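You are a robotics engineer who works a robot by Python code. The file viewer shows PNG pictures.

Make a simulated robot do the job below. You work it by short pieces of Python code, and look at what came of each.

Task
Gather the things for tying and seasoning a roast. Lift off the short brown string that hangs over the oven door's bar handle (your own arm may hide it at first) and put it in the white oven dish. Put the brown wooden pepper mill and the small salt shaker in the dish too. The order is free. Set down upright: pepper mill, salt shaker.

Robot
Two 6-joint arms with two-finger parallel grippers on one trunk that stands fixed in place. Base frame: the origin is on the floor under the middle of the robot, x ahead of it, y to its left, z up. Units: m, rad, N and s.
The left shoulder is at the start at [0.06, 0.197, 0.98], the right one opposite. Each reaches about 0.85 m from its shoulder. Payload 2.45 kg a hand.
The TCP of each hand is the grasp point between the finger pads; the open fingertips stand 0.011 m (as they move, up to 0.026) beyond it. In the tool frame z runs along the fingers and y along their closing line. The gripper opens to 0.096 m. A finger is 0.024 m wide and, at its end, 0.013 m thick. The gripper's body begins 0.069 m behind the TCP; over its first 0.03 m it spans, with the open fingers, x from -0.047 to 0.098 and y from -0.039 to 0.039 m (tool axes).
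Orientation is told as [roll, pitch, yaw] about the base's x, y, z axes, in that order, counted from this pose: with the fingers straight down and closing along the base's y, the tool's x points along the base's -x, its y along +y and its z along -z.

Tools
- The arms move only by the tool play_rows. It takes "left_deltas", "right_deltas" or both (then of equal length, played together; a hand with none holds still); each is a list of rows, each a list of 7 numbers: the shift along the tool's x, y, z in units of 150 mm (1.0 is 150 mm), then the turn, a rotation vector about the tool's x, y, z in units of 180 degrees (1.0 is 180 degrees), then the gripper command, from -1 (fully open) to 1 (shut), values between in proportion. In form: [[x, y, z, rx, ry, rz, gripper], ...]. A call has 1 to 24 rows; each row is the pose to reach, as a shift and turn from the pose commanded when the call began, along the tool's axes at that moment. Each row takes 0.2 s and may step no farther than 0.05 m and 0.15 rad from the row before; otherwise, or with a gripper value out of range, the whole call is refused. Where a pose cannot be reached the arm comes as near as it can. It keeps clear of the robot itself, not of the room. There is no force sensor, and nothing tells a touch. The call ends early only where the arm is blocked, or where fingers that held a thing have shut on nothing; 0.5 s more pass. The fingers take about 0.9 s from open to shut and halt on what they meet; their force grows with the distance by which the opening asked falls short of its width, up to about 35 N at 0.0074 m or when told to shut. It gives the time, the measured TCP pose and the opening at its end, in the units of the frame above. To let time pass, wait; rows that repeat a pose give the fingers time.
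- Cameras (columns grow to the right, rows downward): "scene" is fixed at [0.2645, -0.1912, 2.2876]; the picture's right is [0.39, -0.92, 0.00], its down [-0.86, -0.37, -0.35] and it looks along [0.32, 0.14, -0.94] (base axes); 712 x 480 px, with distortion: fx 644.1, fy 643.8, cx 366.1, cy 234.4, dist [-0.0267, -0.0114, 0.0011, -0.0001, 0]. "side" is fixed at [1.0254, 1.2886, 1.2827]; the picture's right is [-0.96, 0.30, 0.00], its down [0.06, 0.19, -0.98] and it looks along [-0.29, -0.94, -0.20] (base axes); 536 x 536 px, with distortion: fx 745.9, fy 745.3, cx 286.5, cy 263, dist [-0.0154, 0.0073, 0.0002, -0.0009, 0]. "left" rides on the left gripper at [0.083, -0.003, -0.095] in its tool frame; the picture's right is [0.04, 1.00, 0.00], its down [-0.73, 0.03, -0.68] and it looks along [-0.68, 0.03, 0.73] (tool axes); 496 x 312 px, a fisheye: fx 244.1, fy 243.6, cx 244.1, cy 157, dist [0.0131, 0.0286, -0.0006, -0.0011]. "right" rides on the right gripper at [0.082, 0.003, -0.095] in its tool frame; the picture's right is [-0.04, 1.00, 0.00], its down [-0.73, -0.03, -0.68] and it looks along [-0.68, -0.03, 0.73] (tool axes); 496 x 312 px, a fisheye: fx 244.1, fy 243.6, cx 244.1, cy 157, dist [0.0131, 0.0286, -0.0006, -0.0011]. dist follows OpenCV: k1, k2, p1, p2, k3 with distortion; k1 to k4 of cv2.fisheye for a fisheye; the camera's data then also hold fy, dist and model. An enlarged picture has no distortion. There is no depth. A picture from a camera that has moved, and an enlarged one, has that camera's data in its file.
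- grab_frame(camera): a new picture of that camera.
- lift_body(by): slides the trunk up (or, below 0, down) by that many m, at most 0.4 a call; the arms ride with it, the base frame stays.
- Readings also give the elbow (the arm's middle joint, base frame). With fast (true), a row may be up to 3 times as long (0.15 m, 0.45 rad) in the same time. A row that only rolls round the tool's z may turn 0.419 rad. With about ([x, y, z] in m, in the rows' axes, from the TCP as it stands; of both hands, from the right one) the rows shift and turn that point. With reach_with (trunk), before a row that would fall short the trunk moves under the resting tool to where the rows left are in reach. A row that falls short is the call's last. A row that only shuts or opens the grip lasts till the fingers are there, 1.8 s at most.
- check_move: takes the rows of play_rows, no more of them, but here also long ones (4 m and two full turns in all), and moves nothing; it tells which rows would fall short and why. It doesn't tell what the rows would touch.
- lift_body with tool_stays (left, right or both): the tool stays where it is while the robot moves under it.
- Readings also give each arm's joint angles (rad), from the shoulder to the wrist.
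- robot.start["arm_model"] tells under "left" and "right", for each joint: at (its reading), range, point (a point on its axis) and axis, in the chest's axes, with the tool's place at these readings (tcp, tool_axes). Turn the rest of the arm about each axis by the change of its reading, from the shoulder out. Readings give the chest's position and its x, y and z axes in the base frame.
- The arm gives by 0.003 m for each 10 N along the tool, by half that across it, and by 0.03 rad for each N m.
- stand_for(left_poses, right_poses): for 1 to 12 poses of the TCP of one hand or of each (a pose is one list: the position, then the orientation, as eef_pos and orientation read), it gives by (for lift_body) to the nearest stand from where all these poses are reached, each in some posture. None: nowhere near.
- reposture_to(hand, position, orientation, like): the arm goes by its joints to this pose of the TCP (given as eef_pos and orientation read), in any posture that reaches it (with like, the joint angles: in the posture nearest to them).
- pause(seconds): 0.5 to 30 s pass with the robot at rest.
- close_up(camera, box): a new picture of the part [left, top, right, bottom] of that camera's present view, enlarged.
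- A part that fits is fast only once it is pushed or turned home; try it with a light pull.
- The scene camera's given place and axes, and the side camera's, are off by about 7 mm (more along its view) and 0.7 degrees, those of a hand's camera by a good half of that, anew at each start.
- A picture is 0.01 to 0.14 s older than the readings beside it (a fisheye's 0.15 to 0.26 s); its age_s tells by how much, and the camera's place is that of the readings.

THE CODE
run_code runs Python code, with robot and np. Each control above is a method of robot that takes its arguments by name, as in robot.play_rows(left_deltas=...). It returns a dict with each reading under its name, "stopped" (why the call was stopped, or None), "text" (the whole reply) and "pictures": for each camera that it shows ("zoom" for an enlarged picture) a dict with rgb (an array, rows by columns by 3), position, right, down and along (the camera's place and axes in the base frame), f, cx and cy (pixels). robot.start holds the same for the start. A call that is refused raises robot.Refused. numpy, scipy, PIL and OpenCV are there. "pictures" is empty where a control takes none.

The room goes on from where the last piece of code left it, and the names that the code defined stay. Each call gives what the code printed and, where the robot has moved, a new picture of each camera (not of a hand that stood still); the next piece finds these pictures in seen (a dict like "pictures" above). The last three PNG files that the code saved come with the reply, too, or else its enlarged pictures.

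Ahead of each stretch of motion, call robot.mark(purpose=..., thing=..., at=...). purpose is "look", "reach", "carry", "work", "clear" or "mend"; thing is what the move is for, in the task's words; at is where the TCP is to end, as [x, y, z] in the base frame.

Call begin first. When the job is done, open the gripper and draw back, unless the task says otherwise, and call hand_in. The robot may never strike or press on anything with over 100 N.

Request:
begin()

```text
The code runs in /workdir/runs/start0.
time: 0.0
left_eef_pos: [0.5009, 0.1834, 1.18]
left_orientation: [0.0, -0.002, 0.0]
left_finger_gap: 0.0961
left_joint angles: [-0.346, 0.571, 0.0, 0.653, -0.365, 2.012, 0.202]
left_elbow: [0.2571, 0.2209, 1.2553]
right_eef_pos: [0.4722, -0.1823, 1.1655]
right_orientation: [0.0, 0.0, 0.0]
right_finger_gap: 0.0959
right_joint angles: [-0.36, 0.41, 0.0, 0.981, -0.342, 1.862, 0.279]
right_elbow: [0.2163, -0.2436, 1.2773]
trunk travel left (down, up): [-0.455, 0.135]
chest position: [0.0009, 0.0006, 0.9777]
chest axes: [[1.0, -0.0002, -0.0006], [0.0002, 1.0, 0.0], [0.0006, 0.0, 1.0]]
at 0 s; pictures: scene, right, left, side
```

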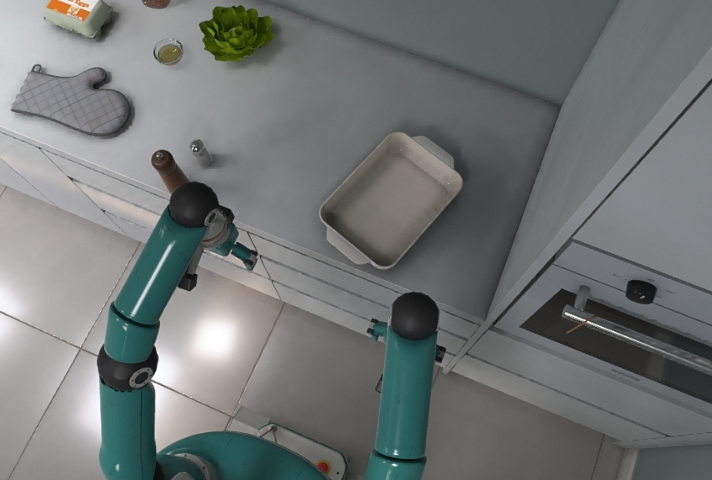

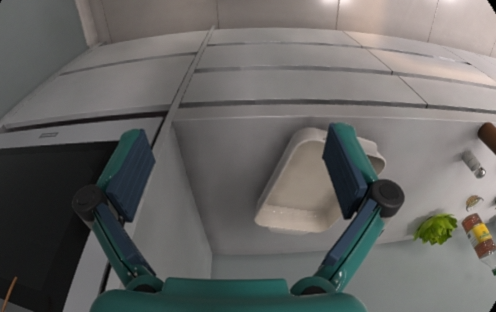

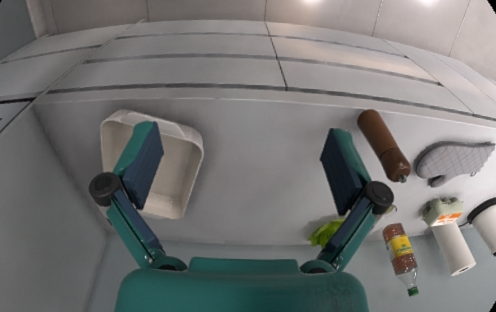

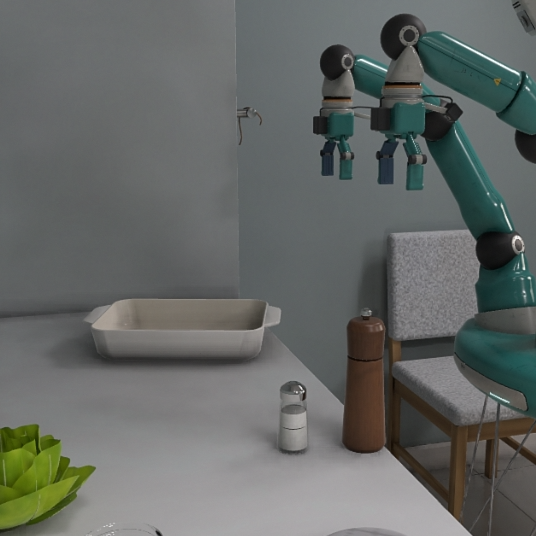

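```python
print(robot.start.keys())
import json
print(robot.start['arm_model'])
for k,v in robot.start['pictures'].items():
    print(k,{a:b for a,b in v.items() if a!='rgb'})
from PIL import Image
def sv(p,name): Image.fromarray(p['rgb']).save(name)
z1=robot.close_up(camera='scene',box=[540,270,640,350]);
print(z1['text']); print({a:b for a,b in z1['pictures']['zoom'].items() if a!='rgb'}, z1['pictures']['zoom']['rgb'].shape)
z2=robot.close_up(camera='side',box=[215,85,295,165])
z3=robot.close_up(camera='right',box=[0,232,100,312])
```

```text
dict_keys(['stopped', 'text', 'time', 'left_eef_pos', 'left_orientation', 'left_finger_gap', 'left_joint angles', 'left_elbow', 'right_eef_pos', 'right_orientation', 'right_finger_gap', 'right_joint angles', 'right_elbow', 'trunk travel left (down, up)', 'chest position', 'chest axes', 'pictures', 'arm_model'])
{'left': {'at': [-0.34505, 0.57055, 0.0, 0.65275, -0.36512, 2.01202, 0.20316], 'range': [[-2.25147, 2.25147], [-1.46608, 2.05949], [0.0, 0.0], [0.03491, 2.56563], [-2.86234, 2.86234], [-2.00713, 2.00713], [-3.00197, 3.00197]], 'point': [[0.0595, 0.143, -0.147], [0.0594, 0.1972, 0.0015], [0.1104, 0.2089, 0.0873], [0.2575, 0.2203, 0.2728], [0.3268, 0.219, 0.3419], [0.4984, 0.1837, 0.4252], [0.4986, 0.1837, 0.3552]], 'axis': [[-0.0006, 0.3429, 0.9394], [0.3384, 0.884, -0.3225], [0.0, 0.0, 0.0], [0.3384, 0.884, -0.3225], [-0.8845, 0.1819, -0.4295], [0.2015, 0.9795, -0.0001], [-0.0027, 0.0006, 1.0]], 'slides': [False, False, False, False, False, False, False], 'tcp': [0.499, 0.1836, 0.2036], 'tool_axes': [[-1.0, -0.0004, -0.0027], [-0.0004, 1.0, -0.0006], [0.0027, -0.0006, -1.0]]}, 'right': {'at': [-0.36041, 0.4098, 0.0, 0.98053, -0.34139, 1.86244, 0.27978], 'range': [[-2.25147, 2.25147], [-1.46608, 2.05949], [0.0, 0.0], [0.03491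, 2.56563], [-2.86234, 2.86234], [-2.00713, 2.00713], [-3.00197, 3.00197]], 'point': [[0.0595, -0.143, -0.147], [0.0594, -0.1972, 0.0015], [0.0968, -0.2155, 0.0929], [0.2145, -0.2427, 0.2969], [0.2925, -0.2326, 0.3552], [0.471, -0.1814, 0.4111], [0.4711, -0.1814, 0.3411]], 'axis': [[0.0006, 0.3429, -0.9394], [-0.3528, 0.879, 0.3207], [0.0, 0.0, 0.0], [-0.3528, 0.879, 0.3207], [0.9204, 0.2643, 0.2881], [-0.276, 0.9612, 0.0001], [0.0005, 0.0002, -1.0]], 'slides': [False, False, False, False, False, False, False], 'tcp': [0.4711, -0.1813, 0.1894], 'tool_axes': [[-1.0, 0.0002, -0.0005], [0.0002, 1.0, 0.0002], [0.0005, 0.0002, -1.0]]}}
scene {'position': array([ 0.2645, -0.1912,  2.2876]), 'right': array([ 0.3935, -0.9193,  0.    ]), 'down': array([-0.862 , -0.3689, -0.3477]), 'along': array([ 0.3197,  0.1368, -0.9376]), 'f': 644.1, 'cx': 366.1, 'cy': 234.4, 'fy': 643.8, 'dist': array([-0.0267, -0.0114,  0.0011, -0.0001,  0.    ]), 'model': 'radial', 'age_s': 0.104}
right {'position': array([ 0.3892, -0.1766,  1.2596]), 'right': array([ 4.010e-02,  9.992e-01, -6.000e-04]), 'down': array([ 0.7342, -0.0291,  0.6784]), 'along': array([ 0.6778, -0.0277, -0.7347]), 'f': 244.1, 'cx': 244.1, 'cy': 157.0, 'fy': 243.6, 'dist': array([ 0.0131,  0.0286, -0.0006, -0.0011]), 'model': 'fisheye', 'age_s': 0.212}
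left {'position': array([0.419 , 0.1813, 1.275 ]), 'right': array([-4.050e-02,  9.992e-01, -3.000e-04]), 'down': array([0.732 , 0.0298, 0.6806]), 'along': array([ 0.6801,  0.0275, -0.7326]), 'f': 244.1, 'cx': 244.1, 'cy': 157.0, 'fy': 243.6, 'dist': array([ 0.0131,  0.0286, -0.0006, -0.0011]), 'model': 'fisheye', 'age_s': 0.196}
side {'position': array([1.0254, 1.2886, 1.2827]), 'right': array([-0.9551,  0.2964,  0.    ]), 'down': array([ 0.058 ,  0.1869, -0.9807]), 'along': array([-0.2907, -0.9366, -0.1957]), 'f': 745.9, 'cx': 286.5, 'cy': 263.0, 'fy': 745.3, 'dist': array([-0.0154,  0.0073,  0.0002, -0.0009,  0.    ]), 'model': 'radial', 'age_s': 0.06}
5.97 times; it has an f, cx and cy of its own
{'position': array([ 0.2645, -0.1912,  2.2876]), 'right': array([ 0.3935, -0.9193,  0.    ]), 'down': array([-0.862 , -0.3689, -0.3477]), 'along': array([ 0.3197,  0.1368, -0.9376]), 'f': 3844.6, 'cx': -986.6, 'cy': -212.7, 'age_s': 0.104} (481, 712, 3)
at 0 s; pictures: 002_zoom.png, 003_zoom.png, 004_zoom.png
```

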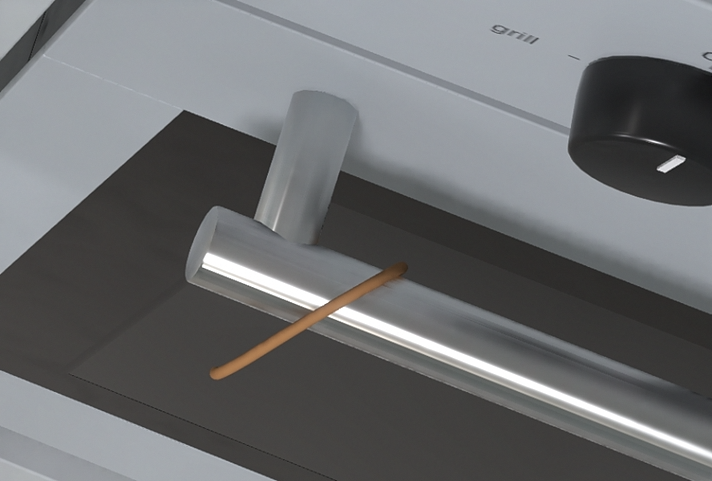

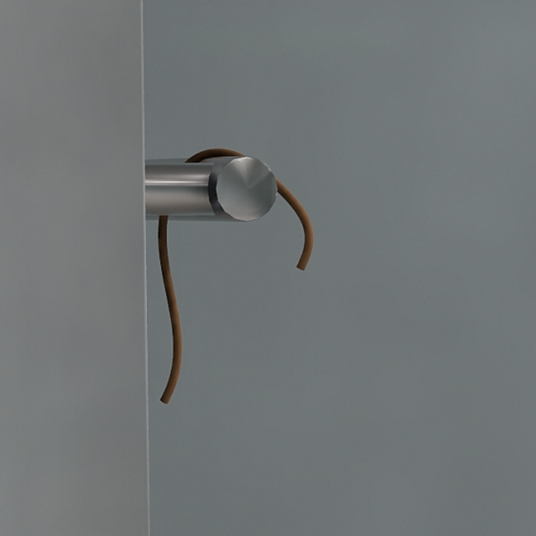

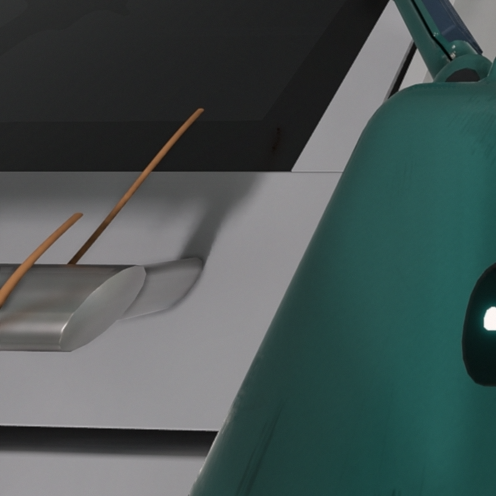

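```python
import cv2
def meta(p): return {a:b for a,b in p.items() if a!='rgb'}
Z1,Z2,Z3=[z['pictures']['zoom'] for z in (z1,z2,z3)]
print(meta(Z2));print(meta(Z3))
def ray(p,u,v):
    m=p.get('model')
    K=np.array([[p['f'],0,p['cx']],[0,p.get('fy',p['f']),p['cy']],[0,0,1.]])
    pt=np.array([[[u,v]]],float)
    if m=='fisheye': xy=cv2.fisheye.undistortPoints(pt,K,np.array(p['dist'],float))[0,0]
    elif m=='radial': xy=cv2.undistortPoints(pt,K,np.array(p['dist'],float))[0,0]
    else: xy=np.array([(u-p['cx'])/p['f'],(v-p['cy'])/p['f']])
    d=xy[0]*np.array(p['right'])+xy[1]*np.array(p['down'])+np.array(p['along'])
    return np.array(p['position']),d/np.linalg.norm(d)
def proj(p,X):
    X=np.array(X,float)-p['position']
    c=np.array([X@p['right'],X@p['down'],X@p['along']])
    m=p.get('model')
    K=np.array([[p['f'],0,p['cx']],[0,p.get('fy',p['f']),p['cy']],[0,0,1.]])
    if m=='fisheye': return cv2.fisheye.projectPoints(c.reshape(1,1,3),np.zeros(3),np.zeros(3),K,np.array(p['dist'],float))[0].ravel()
    if m=='radial': return cv2.projectPoints(c.reshape(1,1,3),np.zeros(3),np.zeros(3),K,np.array(p['dist'],float))[0].ravel()
    return np.array([c[0]/c[2]*p['f']+p['cx'],c[1]/c[2]*p['f']+p['cy']])
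def tri(*obs):
    A=np.zeros((3,3));b=np.zeros(3);R=[]
    for p,u,v in obs:
        o,d=ray(p,u,v);M=np.eye(3)-np.outer(d,d);A+=M;b+=M@o;R.append((o,M))
    X=np.linalg.solve(A,b)
    return X.round(4),[round(float(np.linalg.norm(M@(X-o))),4) for o,M in R]
def hit(p,u,v,z,ax=2):
    o,d=ray(p,u,v);return (o+d*(z-o[ax])/d[ax]).round(4)
print('front end',tri((Z1,213,376),(Z2,301,268),(Z3,81,214)), tri((Z1,213,376),(Z2,301,268)),tri((Z1,213,376),(Z3,81,214)),tri((Z2,301,268),(Z3,81,214)))
print('back end',tri((Z2,165,402),(Z3,202,110)))
print('bar end',tri((Z1,204,245),(Z2,246,189),(Z3,105,307)))
a=robot.close_up(camera='scene',box=[300,115,480,285]);Z4=a['pictures']['zoom']
a=robot.close_up(camera='side',box=[255,295,415,465]);Z5=a['pictures']['zoom']
a=robot.close_up(camera='scene',box=[130,120,240,200]);Z6=a['pictures']['zoom']
```

```text
{'position': array([1.0254, 1.2886, 1.2827]), 'right': array([-0.9551,  0.2964,  0.    ]), 'down': array([ 0.058 ,  0.1869, -0.9807]), 'along': array([-0.2907, -0.9366, -0.1957]), 'f': 4981.8, 'cx': 478.2, 'cy': 1190.9, 'age_s': 0.06}
{'position': array([ 0.3892, -0.1766,  1.2596]), 'right': array([ 4.010e-02,  9.992e-01, -6.000e-04]), 'down': array([ 0.7342, -0.0291,  0.6784]), 'along': array([ 0.6778, -0.0277, -0.7347]), 'f': 277.6, 'cx': 595.1, 'cy': -99.5, 'age_s': 0.212}
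front end (array([ 0.5712, -0.4066,  1.2629]), [0.014, 0.0086, 0.0077]) (array([ 0.5752, -0.4016,  1.2621]), [0.0105, 0.0105]) (array([ 0.5766, -0.4101,  1.2649]), [0.01, 0.01]) (array([ 0.563 , -0.4083,  1.261 ]), [0.0025, 0.0025])
back end (array([ 0.6038, -0.4443,  1.2153]), [0.0037, 0.0037])
bar end (array([ 0.5953, -0.3894,  1.2899]), [0.0143, 0.0088, 0.0081])
at 0 s; pictures: 005_zoom.png, 006_zoom.png, 007_zoom.png
```

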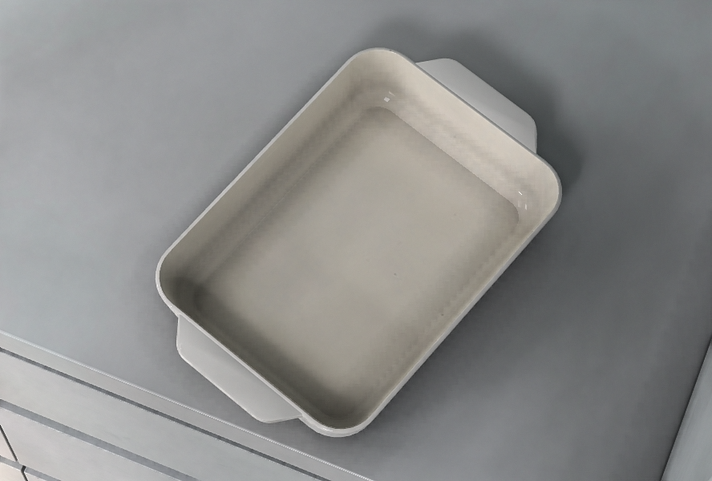

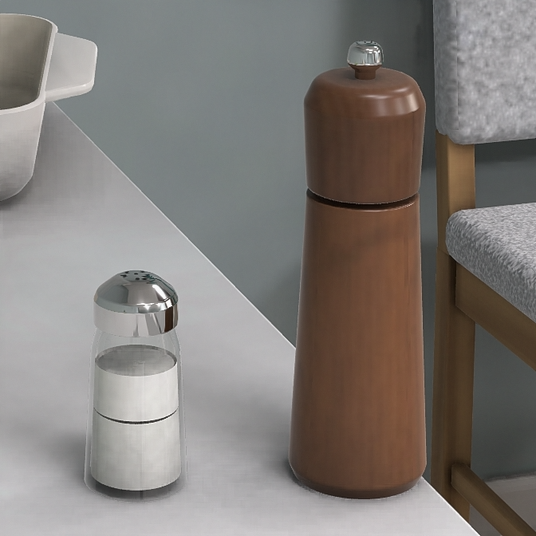

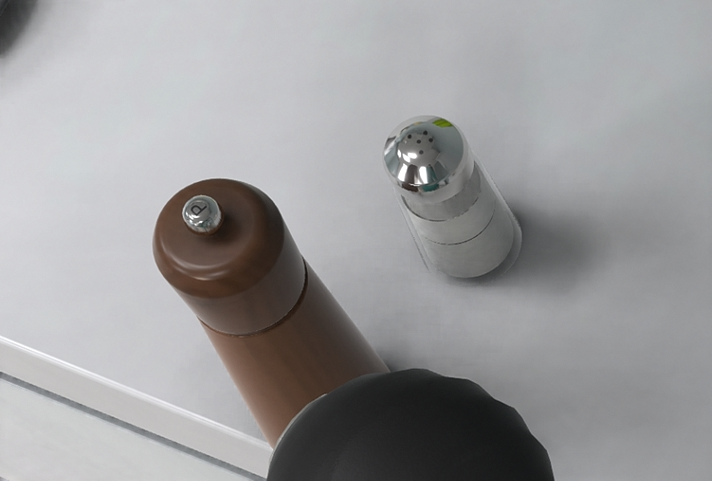

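```python
def cu(cam,box): 
    return robot.close_up(camera=cam,box=box)['pictures']['zoom']
Z7=cu('left',[335,95,435,195])
Z8=cu('right',[430,110,496,190])
Z9=cu('side',[300,100,450,210])
```

```text
at 0 s; pictures: 008_zoom.png, 009_zoom.png, 010_zoom.png
```

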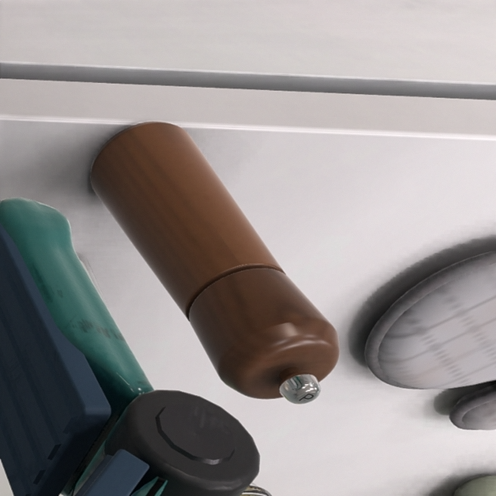

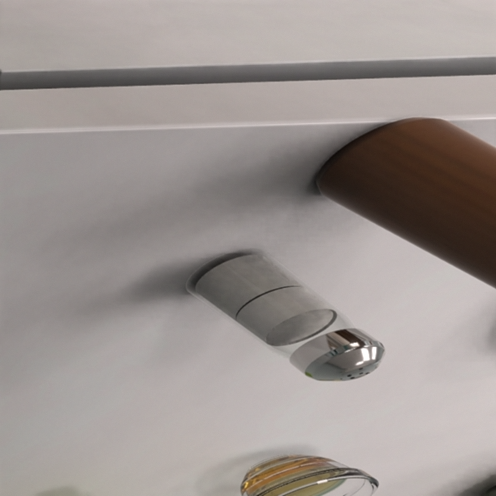

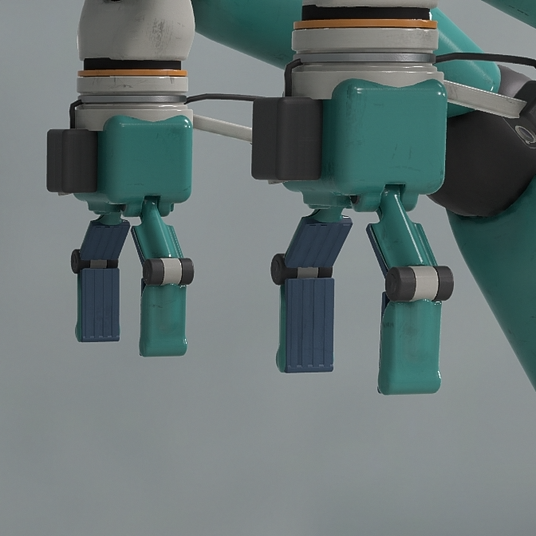

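```python
Z10=cu('left',[85,100,215,230])
Z11=cu('right',[245,110,395,245])
Z12=cu('side',[75,270,295,390])
```

```text
at 0 s; pictures: 011_zoom.png, 012_zoom.png, 013_zoom.png
```

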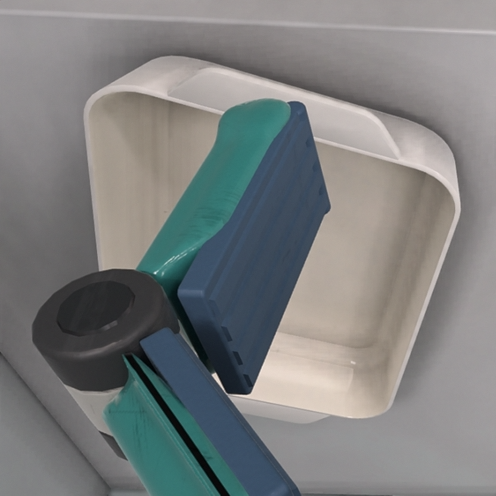

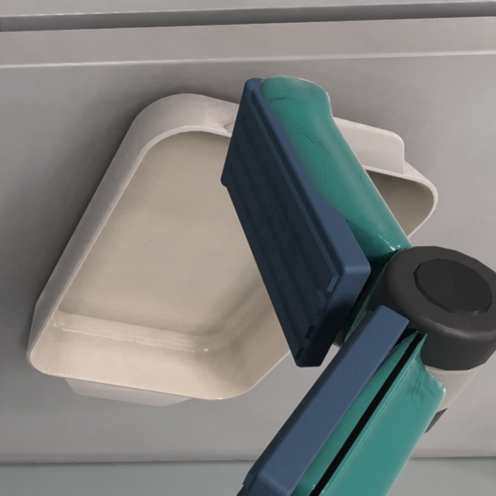

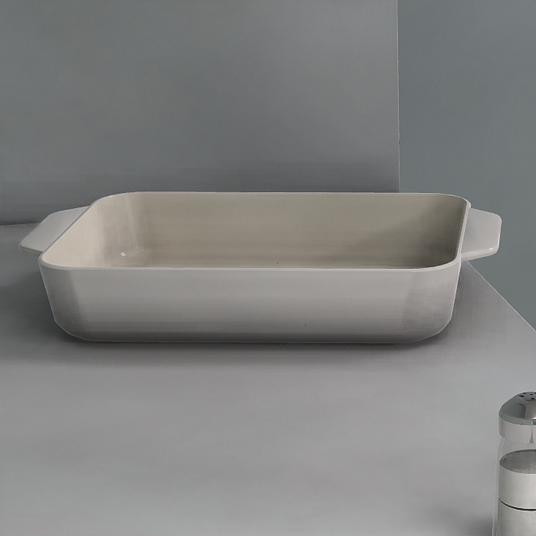

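```python
Z13=cu('scene',[360,300,465,380])
Z14=cu('scene',[185,205,290,285])
from scipy.spatial.transform import Rotation as Rot
R0=np.diag([-1.,1,-1])
def Rof(o): return Rot.from_euler('xyz',o).as_matrix()@R0
S=robot.start
for h in ('left','right'):
    P=np.array(S[h+'_eef_pos']);R=Rof(S[h+'_orientation'])
    for s in (-1,1):
        for sx in (-1,1):
            X=P+R@np.array([sx*0.012,s*0.048,0.011])
            print(h,s,sx,X.round(4),'side',proj(Z9,X).round(0),'scene',proj(Z13 if h=='right' else Z14,X).round(0),'own',proj(S['pictures'][h],X).round(1))
```

```text
left -1 -1 [0.5129 0.1354 1.169 ] side [265. 369.] scene [462. 356.] own [160.9 149.1]
left -1 1 [0.4889 0.1354 1.169 ] side [312. 368.] scene [426. 426.] own [153.4 115.4]
left 1 -1 [0.5129 0.2314 1.169 ] side [355. 389.] scene [181. 239.] own [320.7 153.9]
left 1 1 [0.4889 0.2314 1.169 ] side [405. 387.] scene [144. 307.] own [330.9 121.3]
right -1 -1 [ 0.4842 -0.2303  1.1545] side [ 62. 340.] scene [497. 357.] own [162.2 157. ]
right -1 1 [ 0.4602 -0.2303  1.1545] side [ 99. 339.] scene [467. 433.] own [151.5 124.9]
right 1 -1 [ 0.4842 -0.1343  1.1545] side [119. 353.] scene [193. 228.] own [321.7 152.3]
right 1 1 [ 0.4602 -0.1343  1.1545] side [158. 351.] scene [161. 303.] own [328.8 118.8]
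at 0 s; pictures: 014_zoom.png, 015_zoom.png
```

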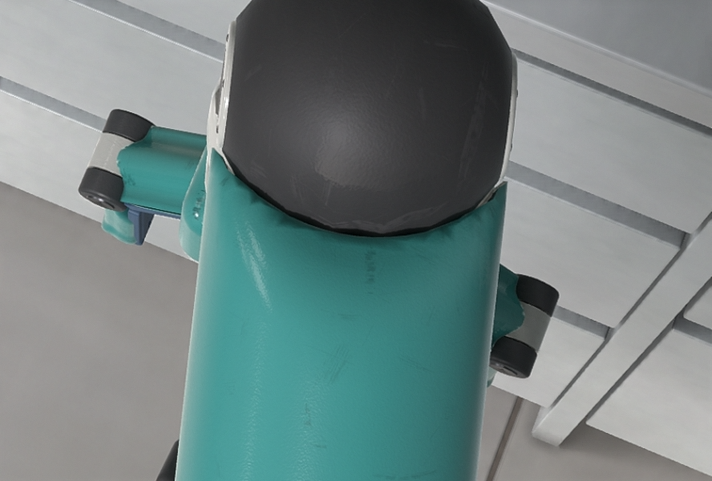

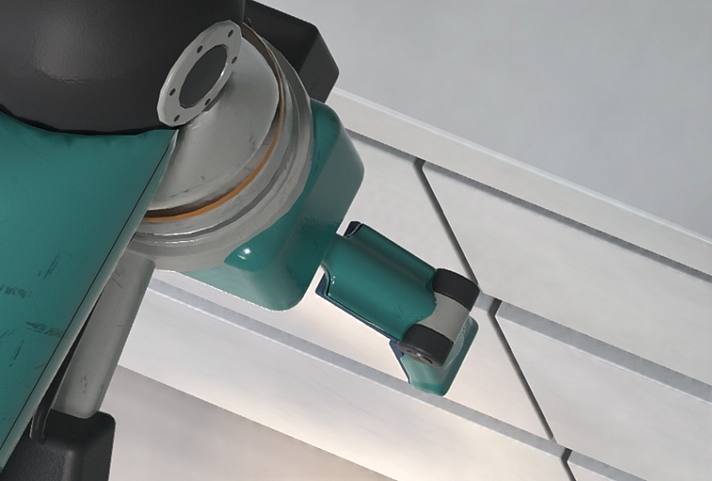

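```python
Z15=cu('left',[305,115,375,185])
Z16=cu('right',[105,115,175,185])
Z17=cu('side',[215,85,295,165])
```

```text
at 0 s; pictures: 016_zoom.png, 017_zoom.png, 018_zoom.png
```

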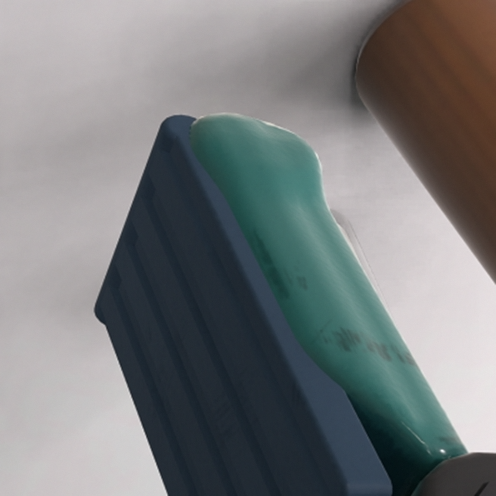

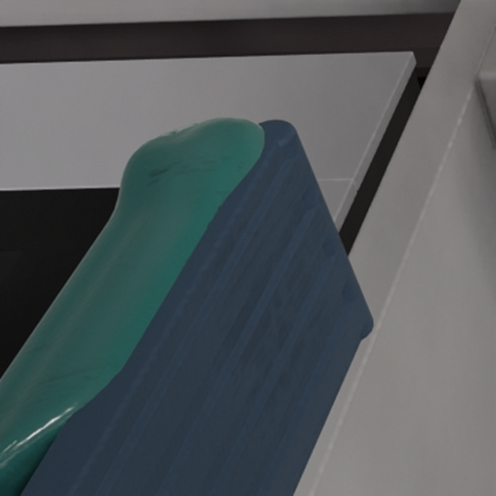

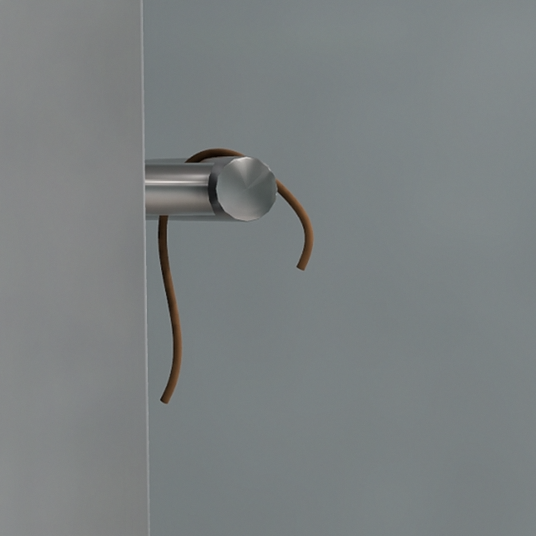

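```python
from scipy.optimize import least_squares
cams=['scene','side','left','right']
def corr(p,c):
    # c: 6-vector, in camera's own axes (shift, rotvec)
    A=np.array([p['right'],p['down'],p['along']]).T
    A2=A@Rot.from_rotvec(c[3:]).as_matrix()
    q=dict(p);q['position']=np.array(p['position'])+A@c[:3];q['right'],q['down'],q['along']=A2.T
    return q
def tip(h,s,sx,g,st=S):
    P=np.array(st[h+'_eef_pos']);R=Rof(st[h+'_orientation'])
    return P+R@np.array([sx*(0.011+g[0]),s*0.048,0.011+g[1]])
known=[('side',Z9,(286,373),('left',-1,-1)),('side',Z9,(333,372),('left',-1,1)),('side',Z9,(378,392),('left',1,-1)),
('side',Z9,(82,342),('right',-1,-1)),('side',Z9,(119,341),('right',-1,1)),('side',Z9,(140,355),('right',1,-1)),
('scene',Z13,(141,246),('right',1,1)),('scene',Z14,(408,384),('left',-1,1)),
('left',Z10,(302,100),('left',-1,1)),('left',Z10,(331,210),('left',-1,-1)),('left',Z15,(166,114),('left',1,1)),('left',Z15,(93,315),('left',1,-1)),
('right',Z11,(246,78),('right',1,1)),('right',Z11,(220,183),('right',1,-1)),('right',Z16,(291,120),('right',-1,1)),('right',Z16,(375,328),('right',-1,-1))]
pts={'mill':[('side',Z5,366,44),('scene',Z6,199,208),('left',Z7,307,396)],
'salt':[('side',Z5,136,275),('scene',Z6,419,141),('right',Z8,358,374)],
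'sfront':[('scene',Z1,213,376),('side',Z2,301,268),('right',Z3,81,214)],
'sback':[('side',Z2,165,402),('right',Z3,202,110)],
'bar':[('scene',Z1,204,245),('side',Z2,246,189),('right',Z3,105,307)],
'hn+':[('scene',Z4,178,353),('side',Z12,498,250),('left',Z10,372,112),('right',Z11,402,137)],
'hn-':[('scene',Z4,265,422),('side',Z12,500,215),('left',Z10,210,69)],
'hf+':[('scene',Z4,450,58),('side',Z12,19,245),('right',Z11,160,405)],
'hf-':[('scene',Z4,535,122),('side',Z12,52,212),('right',Z11,75,391)],
}
def BA():
    names=list(pts)
    X0=np.array([tri(*[(p,u,v) for c,p,u,v in pts[n]])[0] for n in names])
    def res(x):
        C={c:x[6*i:6*i+6] for i,c in enumerate(cams)};g=x[24:26];X=x[26:].reshape(-1,3);r=[]
        for c in cams:
            k=1 if c in('scene','side') else 0.55
            r+=list(C[c][:3]/(k*np.array([0.004,0.004,0.007])))+list(C[c][3:]/(k*0.008))
        r+=list(g/0.002)
        def e(c,p,u,v,X,s):
            o,d=ray(corr(p,C[c]),u,v);w=X-o;L=np.linalg.norm(w)
            return list((w-d*(w@d))/np.hypot(s,L*0.0006))
        for c,p,(u,v),k in known: r+=e(c,p,u,v,tip(k[0],k[1],k[2],g,*k[3:]),0.0007)
        for n,Xn in zip(names,X):
            for c,p,u,v in pts[n]: r+=e(c,p,u,v,Xn,0.002 if n[0]=='h' else 0.0005)
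        return np.array(r)
    s=least_squares(res,np.r_[np.zeros(26),X0.ravel()],x_scale=0.01)
    x=s.x;C={c:x[6*i:6*i+6] for i,c in enumerate(cams)}
    print('cost',s.cost,len(s.fun),'g',x[24:26].round(4))
    for c in cams: print(c,C[c].round(4))
    cov=np.sqrt(np.diag(np.linalg.inv(s.jac.T@s.jac)))
    out={}
    for i,n in enumerate(names):
        out[n]=x[26+3*i:29+3*i]
        print(n,out[n].round(4),cov[26+3*i:29+3*i].round(4),tri(*[(corr(p,C[c]),u,v) for c,p,u,v in pts[n]])[1])
    return C,out
C,PT=BA()
```

```text
cost 12.716272466814768 155 g [ 0.0012 -0.0016]
scene [ 0.0005  0.0003 -0.0063 -0.012   0.0056  0.0075]
side [-0.0025 -0.0013  0.0014  0.0006 -0.005  -0.0073]
left [-0.0006 -0.0023 -0.0049 -0.0018 -0.0008 -0.0031]
right [ 0.0015 -0.0021  0.0042  0.0008  0.0022 -0.0036]
mill [0.671  0.458  1.0478] [0.0012 0.0017 0.0017] [0.0001, 0.0002, 0.0002]
salt [0.7602 0.4418 0.9553] [0.0015 0.0019 0.002 ] [0.0001, 0.0002, 0.0001]
sfront [ 0.5741 -0.418   1.2594] [0.001  0.0013 0.0017] [0.0005, 0.0006, 0.0004]
sback [ 0.6151 -0.4526  1.2129] [0.0013 0.0018 0.0017] [0.0, 0.0]
bar [ 0.5985 -0.3998  1.287 ] [0.001  0.0012 0.0017] [0.0002, 0.0002, 0.0001]
hn+ [0.6688 0.0687 0.9239] [0.0016 0.0015 0.0024] [0.001, 0.0004, 0.0015, 0.001]
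hn- [ 0.6425 -0.0163  0.9252] [0.0016 0.0018 0.0026] [0.0018, 0.0013, 0.0021]
hf+ [ 1.0006 -0.0388  0.9235] [0.0025 0.0019 0.0028] [0.0017, 0.0004, 0.0017]
hf- [ 0.9721 -0.1239  0.9241] [0.0024 0.0018 0.0028] [0.0002, 0.0009, 0.0008]
at 0 s; pictures: none, as the robot has not moved
```

```python
cZ=lambda p,c:corr(p,C[c])
s5=cZ(Z5,'side')
def at_axis(p,u,v,xy):
    o,d=ray(p,u,v);t=((np.array(xy)-o[:2])@d[:2])/(d[:2]@d[:2]);X=o+t*d
    return X.round(4),round(float(np.linalg.norm(X[:2]-xy)),4)
print('mill')
for uv in [(289,462),(427,468),(305,190),(420,195),(303,105),(425,108),(366,72),(297,330),(423,335)]: print(uv,at_axis(s5,*uv,PT['mill'][:2]))
print('salt')
for uv in [(84,478),(186,480),(93,355),(180,357),(94,320),(178,322),(94,297),(178,300)]: print(uv,at_axis(s5,*uv,PT['salt'][:2]))
for z in (0.86,0.865,0.87,0.875,0.88):
    a=hit(s5,358,499,z);b=hit(s5,135,500,z);c=hit(cZ(Z6,'scene'),490,279,z)
    print(z,np.linalg.norm(a[:2]-PT['mill'][:2]),np.linalg.norm(b[:2]-PT['salt'][:2]),np.linalg.norm(c[:2]-PT['salt'][:2]))
    print('  edge',hit(s5,480,534,z),hit(s5,60,108,z),hit(cZ(Z4,'scene'),0,331,z),hit(cZ(Z6,'scene'),0,337,z),hit(cZ(Z11,'right'),0,68,z),hit(cZ(Z7,'left'),490,139,z))
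print('dish')
for uv in [(345,62),(163,252),(410,58),(548,160),(555,208),(365,422),(170,305),(308,422)]: print(hit(cZ(Z4,'scene'),*uv,0.932))
for z in (0.925,0.93,0.935): print(z,[hit(cZ(Z12,'side'),*uv,z) for uv in [(80,269),(410,269),(140,192),(430,193)]])
print('floor',[hit(cZ(Z4,'scene'),*uv,0.878) for uv in [(380,107),(519,215),(197,297),(340,400)]])
print('string')
s1=cZ(Z1,'scene');s2=cZ(Z2,'side');s3=cZ(Z3,'right')
side_curve=np.array([(301,268),(307,252),(309,237),(305,219),(295,203),(280,187),(260,170),(235,155),(220,152),(205,154),(190,161)],float)
scene_curve=np.array([(213,376),(230,368),(260,350),(300,327),(340,303),(370,285),(395,272),(405,269)],float)
def dens(c,n=30): 
    t=np.linspace(0,len(c)-1,n*len(c));return np.c_[np.interp(t,range(len(c)),c[:,0]),np.interp(t,range(len(c)),c[:,1])]
for uv in side_curve:
    r=min([tri((s2,*uv),(s1,*w)) for w in dens(scene_curve,10)],key=lambda t:t[1][0]);print(uv,r)
print('bar',[hit(s1,*uv,1.287) for uv in [(220,206),(187,280),(712,400),(680,481)]])
print('bar r',hit(s2,246,156,-0.4,1),hit(s2,246,221,-0.4,1),hit(s2,276,189,-0.4,1),hit(s2,216,189,-0.4,1))
print('post base',hit(s1,294,95,1.287),hit(s1,358,115,1.287),'knob',tri((s1,580,65),(s1,580,66)) if 0 else '')
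print('tall cab edge',hit(s2,145,200,-0.33,1),hit(cZ(S['pictures']['scene'],'scene'),485,318,0.873),hit(cZ(S['pictures']['scene'],'scene'),560,105,0.873))
```

```text
mill
(289, 462) (array([0.6958, 0.4482, 0.8702]), 0.0267)
(427, 468) (array([0.6443, 0.4705, 0.8709]), 0.0295)
(305, 190) (array([0.692 , 0.4496, 0.9869]), 0.0227)
(420, 195) (array([0.6501, 0.4677, 0.9868]), 0.023)
(303, 105) (array([0.6935, 0.449 , 1.0222]), 0.0242)
(425, 108) (array([0.6493, 0.468 , 1.0228]), 0.0238)
(366, 72) (array([0.6707, 0.4581, 1.0365]), 0.0003)
(297, 330) (array([0.6938, 0.4489, 0.9275]), 0.0246)
(423, 335) (array([0.6474, 0.469 , 0.928 ]), 0.0261)
salt
(84, 478) (array([0.7798, 0.4361, 0.8687]), 0.0204)
(186, 480) (array([0.7404, 0.4486, 0.8683]), 0.0209)
(93, 355) (array([0.7765, 0.437 , 0.9215]), 0.017)
(180, 357) (array([0.7433, 0.4476, 0.921 ]), 0.0178)
(94, 320) (array([0.7761, 0.4371, 0.9363]), 0.0167)
(178, 322) (array([0.7442, 0.4472, 0.9358]), 0.0169)
(94, 297) (array([0.7762, 0.4371, 0.946 ]), 0.0167)
(178, 300) (array([0.7443, 0.4472, 0.9451]), 0.0168)
0.86 0.01012375738799866 0.0018747529478531078 0.015169576932177251
  edge [0.6391 0.5099 0.86  ] [ 0.6389 -0.1057  0.86  ] [0.6492 0.2261 0.86  ] [0.6494 0.6031 0.86  ] [ 0.652  -0.1833  0.86  ] [0.6527 0.6628 0.86  ]
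0.865 0.02060204402567427 0.012251922361768499 0.01794584285938187
  edge [0.6436 0.5191 0.865 ] [ 0.6435 -0.0893  0.865 ] [0.6478 0.2246 0.865 ] [0.648  0.6003 0.865 ] [ 0.6487 -0.1832  0.865 ] [0.6498 0.657  0.865 ]
0.87 0.031142542805952484 0.02272066699570088 0.020723187196134054
  edge [0.6482 0.5283 0.87  ] [ 0.6481 -0.0728  0.87  ] [0.6465 0.2231 0.87  ] [0.6467 0.5975 0.87  ] [ 0.6453 -0.1831  0.87  ] [0.647  0.6512 0.87  ]
0.875 0.04160463628228111 0.03312346014040273 0.02342455129360972
  edge [0.6528 0.5374 0.875 ] [ 0.6527 -0.0564  0.875 ] [0.6451 0.2217 0.875 ] [0.6453 0.5947 0.875 ] [ 0.642 -0.183  0.875] [0.6441 0.6455 0.875 ]
0.88 0.05213010386567718 0.04349736560683904 0.026202801662023444
  edge [0.6574 0.5466 0.88  ] [ 0.6573 -0.04    0.88  ] [0.6438 0.2202 0.88  ] [0.644 0.592 0.88 ] [ 0.6387 -0.1829  0.88  ] [0.6413 0.6397 0.88  ]
dish
[0.9587 0.0421 0.932 ]
[0.7419 0.113  0.932 ]
[ 0.9833 -0.007   0.932 ]
[ 0.9393 -0.1463  0.932 ]
[ 0.9009 -0.1662  0.932 ]
[ 0.6717 -0.0911  0.932 ]
[0.7022 0.0892 0.932 ]
[ 0.6545 -0.0499  0.932 ]
0.925 [array([0.962 , 0.0413, 0.925 ]), array([0.7423, 0.1029, 0.925 ]), array([ 0.901 , -0.1699,  0.925 ]), array([ 0.6754, -0.1041,  0.925 ])]
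0.93 [array([0.9629, 0.0586, 0.93  ]), array([0.7463, 0.1194, 0.93  ]), array([ 0.9028, -0.1496,  0.93  ]), array([ 0.6803, -0.0847,  0.93  ])]
0.935 [array([0.9638, 0.076 , 0.935 ]), array([0.7502, 0.1359, 0.935 ]), array([ 0.9046, -0.1294,  0.935 ]), array([ 0.6852, -0.0653,  0.935 ])]
floor [array([0.9575, 0.007 , 0.878 ]), array([ 0.9084, -0.1393,  0.878 ]), array([0.7349, 0.0826, 0.878 ]), array([ 0.6974, -0.0612,  0.878 ])]
string
[301. 268.] (array([ 0.5743, -0.4186,  1.2601]), [0.0001, 0.0001])
[307. 252.] (array([ 0.5725, -0.4174,  1.2656]), [0.0, 0.0])
[309. 237.] (array([ 0.5718, -0.4169,  1.2707]), [0.0001, 0.0001])
[305. 219.] (array([ 0.5729, -0.4183,  1.2768]), [0.0001, 0.0001])
[295. 203.] (array([ 0.5759, -0.4207,  1.2823]), [0.0, 0.0])
[280. 187.] (array([ 0.5804, -0.4245,  1.2877]), [0.0001, 0.0001])
[260. 170.] (array([ 0.5861, -0.429 ,  1.2934]), [0.0002, 0.0002])
[235. 155.] (array([ 0.5938, -0.4352,  1.2986]), [0.0001, 0.0001])
[220. 152.] (array([ 0.5983, -0.4386,  1.2996]), [0.0001, 0.0001])
[205. 154.] (array([ 0.6027, -0.4423,  1.2989]), [0.0001, 0.0001])
[190. 161.] (array([ 0.6072, -0.446 ,  1.2965]), [0.0001, 0.0001])
bar [array([ 0.6103, -0.4006,  1.287 ]), array([ 0.5875, -0.3983,  1.287 ]), array([ 0.61  , -0.5352,  1.287 ]), array([ 0.5859, -0.5328,  1.287 ])]
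bar r [ 0.5987 -0.4     1.2979] [ 0.5987 -0.4     1.2761] [ 0.5881 -0.4     1.287 ] [ 0.6093 -0.4     1.2868]
post base [ 0.6476 -0.4103  1.287 ] [ 0.6489 -0.4278  1.287 ] knob 
tall cab edge [ 0.6504 -0.33    1.283 ] [ 0.6516 -0.3233  0.873 ] [ 1.2444 -0.3201  0.873 ]
at 0 s; pictures: none, as the robot has not moved
```

```python
Z18=cu('side',[360,70,480,200])
s18=cZ(Z18,'side')
P=np.array(S['left_eef_pos']);R=Rof(S['left_orientation'])
im=Z18['rgb'].copy()
for t in [(0.083,0,-0.095),(0.098,0.02,-0.085),(0.115,0.02,-0.105),(0,0,0),(0,0,-0.069),(-0.047,0,-0.069),(0,0,-0.222)]:
    u,v=proj(s18,P+R@np.array(t));cv2.circle(im,(int(u),int(v)),3,(255,0,0),-1)
Image.fromarray(im).resize((1072,1072)).save('a.png')
AM=S['arm_model']
def FK(h,q,cz=0.9777,full=False):
    m=AM[h];T=np.eye(4);Pj=[]
    for i in range(7):
        ax=np.array(m['axis'][i]);p=np.array(m['point'][i])
        Pj.append(T[:3,:3]@p+T[:3,3]+[0.0009,0.0006,cz])
        if np.linalg.norm(ax)<.5: continue
        Rr=Rot.from_rotvec(ax/np.linalg.norm(ax)*(q[i]-m['at'][i])).as_matrix()
        A=np.eye(4);A[:3,:3]=Rr;A[:3,3]=p-Rr@p;T=T@A
    P=T[:3,:3]@np.array(m['tcp'])+T[:3,3]+[0.0009,0.0006,cz]
    Rt=T[:3,:3]@np.array(m['tool_axes']).T
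    return (P,Rt,np.array(Pj)) if full else (P,Rt)
idx=[0,1,3,4,5,6]
def IK(h,P,R,q0,cz=0.9777):
    rg=np.array(AM[h]['range'])[idx]
    def f(x):
        q=np.zeros(7);q[idx]=x;p,r=FK(h,q,cz)
        return np.r_[p-P,0.3*Rot.from_matrix(r@R.T).as_rotvec()]
    x0=np.clip(np.array(q0)[idx],rg[:,0]+1e-3,rg[:,1]-1e-3)
    s=least_squares(f,x0,bounds=(rg[:,0],rg[:,1]));q=np.zeros(7);q[idx]=s.x
    return q.round(3),round(float(np.linalg.norm(s.fun)),4)
def ori(a,yaw): return [0,-np.radians(90-a),np.radians(yaw)]
def RR(a,yaw): return Rof(ori(a,yaw))
for e in (0.035,0.2,0.4,0.65):
    q=np.array(S['left_joint angles']);q[3]=e;Pj=FK('left',q,full=True)[2];print(e,np.linalg.norm(Pj[5]-Pj[1]))
for cz in (0.9777,1.08):
  print(cz)
  for n,h,P,a,y in [('string','right',(0.559,-0.419,1.272),0,0),('string20','right',(0.562,-0.419,1.278),20,0),('sdrop','right',(0.745,-0.05,0.92),45,0),('sdrop far','right',(0.80,-0.07,1.0),30,5),
    ('mill','left',(0.67,0.458,0.99),28,20),('mill put','left',(0.82,0.0,0.995),28,-14),('mill put hi','left',(0.82,0.0,1.07),28,-14),('salt','left',(0.76,0.442,0.935),40,19),('salt put','left',(0.755,0.04,0.94),40,-12)]:
    print(n,IK(h,np.array(P),RR(a,y),S[h+'_joint angles'],cz))
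```

```text
0.035 0.6211974069136541
0.2 0.6240534982374957
0.4 0.6218601355817246
0.65 0.610444932074989
0.9777
string (array([ 0.374, -0.074,  0.   ,  1.717, -1.389, -0.38 ,  1.025]), 0.0)
string20 (array([ 0.268, -0.009,  0.   ,  1.374,  0.261,  0.551, -0.641]), 0.0)
sdrop (array([-0.313,  0.96 ,  0.   ,  1.172, -1.072,  0.536,  0.992]), 0.0)
sdrop far (array([-0.264,  0.947,  0.   ,  1.034, -1.178,  0.356,  0.946]), 0.0)
mill (array([ 0.322,  0.469,  0.   ,  1.614, -2.358,  0.227,  2.079]), 0.0)
mill put (array([-0.31 ,  1.115,  0.   ,  0.772, -0.766,  0.328,  0.478]), 0.0)
mill put hi (array([-0.35 ,  1.156,  0.   ,  0.438, -0.478,  0.592,  0.167]), 0.0)
salt (array([ 0.261,  0.842,  0.   ,  0.991, -0.718,  0.394,  0.449]), 0.0)
salt put (array([-0.277,  0.922,  0.   ,  1.201, -0.955,  0.341,  0.716]), 0.0)
1.08
string (array([ 0.479,  0.002,  0.   ,  1.974, -0.922, -0.616,  0.472]), 0.0)
string20 (array([ 0.375, -0.022,  0.   ,  1.729,  0.879,  0.31 , -1.308]), 0.0)
sdrop (array([-0.252,  1.108,  0.   ,  1.231, -1.464,  0.426,  1.389]), 0.0)
sdrop far (array([-0.203,  1.064,  0.   ,  1.146, -1.903,  0.292,  1.675]), 0.0)
mill (array([ 0.395,  0.642,  0.   ,  1.682,  0.229, -0.416, -0.527]), 0.0)
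mill put (array([-0.253,  1.218,  0.   ,  0.9  , -1.55 ,  0.177,  1.259]), 0.0)
mill put hi (array([-0.295,  1.132,  0.   ,  0.827, -0.917,  0.269,  0.63 ]), 0.0)
salt (array([ 0.32 ,  0.978,  0.   ,  1.061, -1.161,  0.224,  0.889]), 0.0)
salt put (array([-0.215,  1.068,  0.   ,  1.266, -1.657,  0.232,  1.404]), 0.0)
at 0 s; pictures: a.png
```

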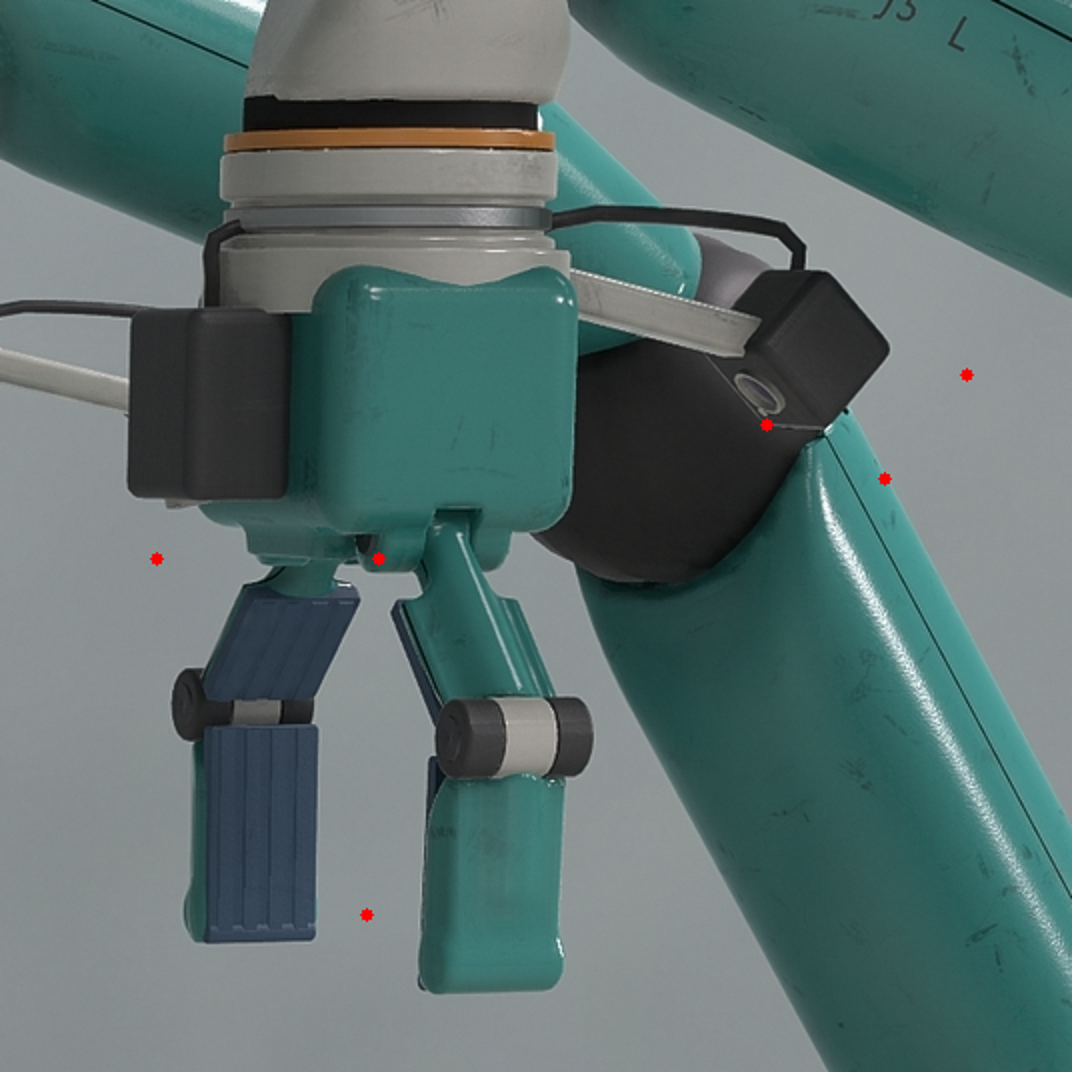

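```python
from scipy.interpolate import PchipInterpolator, CubicSpline
CMD={h:(np.array(S[h+'_eef_pos']),Rof(S[h+'_orientation'])) for h in('left','right')}
GR={'left':-1.,'right':-1.}
LAST=S
def g_of(w): return float(np.clip(1-2*w/0.096,-1,1))
def plan(h,wps,vmax=0.04,wmax=0.125,acc=2.5,gwin=(0,0.8),grip=None):
    # wps: list of (P,R); smooth path through them, eased at both ends
    P0,Rc=CMD[h]
    Ps=np.array([P0]+[np.array(w[0],float) for w in wps]);Rv=np.array([np.zeros(3)]+[Rot.from_matrix(Rc.T@w[1]).as_rotvec() for w in wps])
    seg=np.maximum(np.linalg.norm(np.diff(Ps,axis=0),axis=1)/vmax,np.linalg.norm(np.diff(Rv,axis=0),axis=1)/wmax)
    t=np.r_[0,np.cumsum(seg)];f=PchipInterpolator(t,np.c_[Ps,Rv])
    tt=np.linspace(0,t[-1],600);D=f(tt)
    L=np.r_[0,np.cumsum(np.maximum(np.linalg.norm(np.diff(D[:,:3],axis=0),axis=1)/vmax,np.linalg.norm(np.diff(D[:,3:],axis=0),axis=1)/wmax))]
    n=1
    while True:
        k=np.arange(n)+0.5;v=np.minimum(1,np.minimum(k,n-k)/acc)
        if v.sum()>=L[-1]: break
        n+=1
    s=np.cumsum(v)/v.sum()*L[-1];D=f(np.interp(s,L,tt))
    g0=GR[h];g1=g0 if grip is None else grip
    return [(d[:3],Rc@Rot.from_rotvec(d[3:]).as_matrix(),float(g0+(g1-g0)*np.clip(((i+1)/n-gwin[0])/(gwin[1]-gwin[0]),0,1))) for i,d in enumerate(D)]
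def rows(h,path):
    P0,Rc=CMD[h]
    return [[float(x) for x in np.r_[Rc.T@(p-P0)/0.15,Rot.from_matrix(Rc.T@r).as_rotvec()/np.pi,g]] for p,r,g in path]
def sim(h,path,q=None,every=2):
    q=np.array(LAST[h+'_joint angles']) if q is None else q;cz=LAST['chest position'][2]
    for i,(p,r,g) in enumerate(path):
        q,e=IK(h,p,r,q,cz)
        if i%every==0 or i==len(path)-1 or e>0.001: print(i,p.round(3),q[idx].round(2),e,'elbow',FK(h,q,cz,True)[2][3].round(2))
    return q
def check(h,path): print(len(path),robot.check_move(**{h+'_deltas':rows(h,path)})['text'])
def play(h,path):
    global LAST
    r=robot.play_rows(**{h+'_deltas':rows(h,path)});LAST=r
    if r['stopped']: 
        print('STOPPED',r['text']);CMD[h]=(np.array(r[h+'_eef_pos']),Rof(r[h+'_orientation']))
    else: CMD[h]=(path[-1][0].copy(),path[-1][1].copy())
    GR[h]=path[-1][2]
    print('t',r['time'],'cmd',path[-1][0].round(4),'is',r[h+'_eef_pos'],r[h+'_orientation'],'gap',r[h+'_finger_gap'],'q',r[h+'_joint angles'],'chest',r['chest position'])
    return r
Rs=RR(25,0);d=Rs[:,2];n=-Rs[:,0]
tipS=np.array([0.5985,-0.4185,1.287])-0.0065*d-0.0245*n
Gs=tipS-0.026*d;print(Gs,d,n)
pa=plan('right',[(Gs-0.04*d,Rs)],grip=g_of(0.036))
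sim('right',pa);check('right',pa)
```

```text
[ 0.55869085 -0.4185      1.27853055] [ 0.90630779  0.         -0.42261826] [ 0.42261826 -0.          0.90630779]
0 [ 0.473 -0.187  1.168] [-0.35  0.39  1.   -0.35  1.84  0.27] 0.0 elbow [ 0.21 -0.25  1.28]
2 [ 0.482 -0.227  1.19 ] [-0.31  0.27  1.08 -0.4   1.68  0.2 ] 0.0 elbow [ 0.18 -0.27  1.29]
4 [ 0.492 -0.276  1.217] [-0.22  0.13  1.17 -0.41  1.46  0.11] 0.0 elbow [ 0.14 -0.29  1.29]
6 [ 0.503 -0.325  1.244] [-0.1   0.02  1.24 -0.36  1.21 -0.02] 0.0 elbow [ 0.1  -0.31  1.29]
8 [ 0.513 -0.374  1.271] [ 0.08 -0.05  1.3  -0.18  0.94 -0.22] 0.0 elbow [ 0.08 -0.31  1.29]
10 [ 0.521 -0.414  1.293] [ 0.23 -0.07  1.32  0.09  0.76 -0.48] 0.0 elbow [ 0.07 -0.31  1.29]
11 [ 0.522 -0.418  1.295] [ 0.25 -0.07  1.32  0.13  0.74 -0.52] 0.0 elbow [ 0.07 -0.31  1.29]
12 every row is in reach
at 0 s; pictures: scene, side
```

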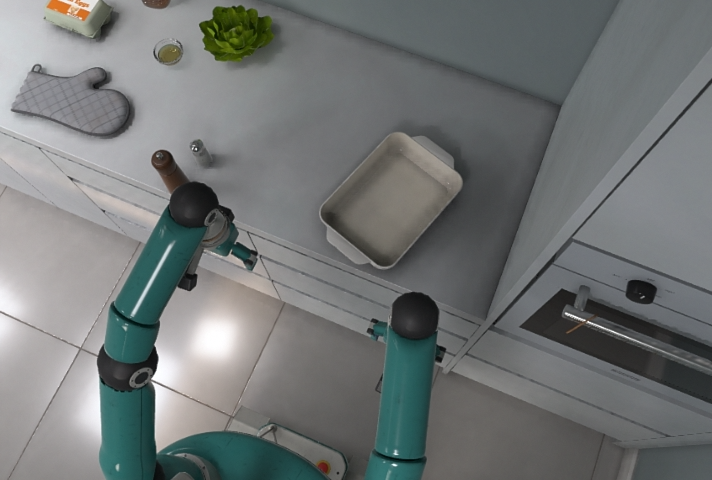

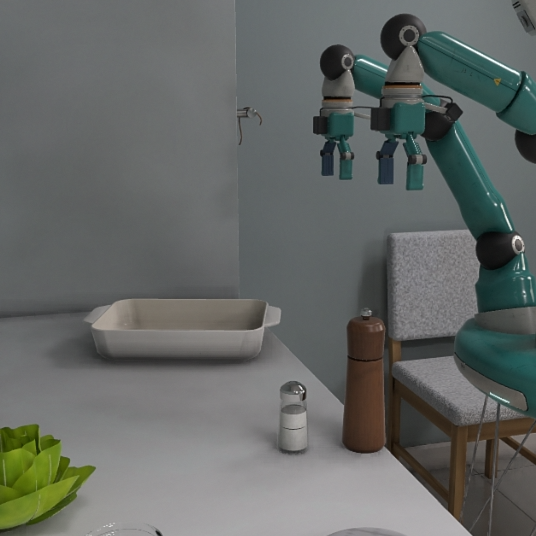

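```python
robot.mark(purpose='reach',thing='short brown string',at=[float(x) for x in Gs])
r=play('right',pa)
A1=cu('side',[225,75,315,165]);A2=cu('right',[185,90,305,200]);A3=cu('scene',[520,280,630,370])
```

```text
t 3.5 cmd [ 0.5224 -0.4185  1.2954] is [0.5213, -0.417, 1.2968] [0.007, -1.13, -0.005] gap 0.0362 q [0.244, -0.07, 0.0, 1.309, 0.11, 0.749, -0.496] chest [0.0007, 0.0006, 0.9777]
at 4 s; pictures: scene, right, side, 023_zoom.png, 024_zoom.png, 025_zoom.png
```

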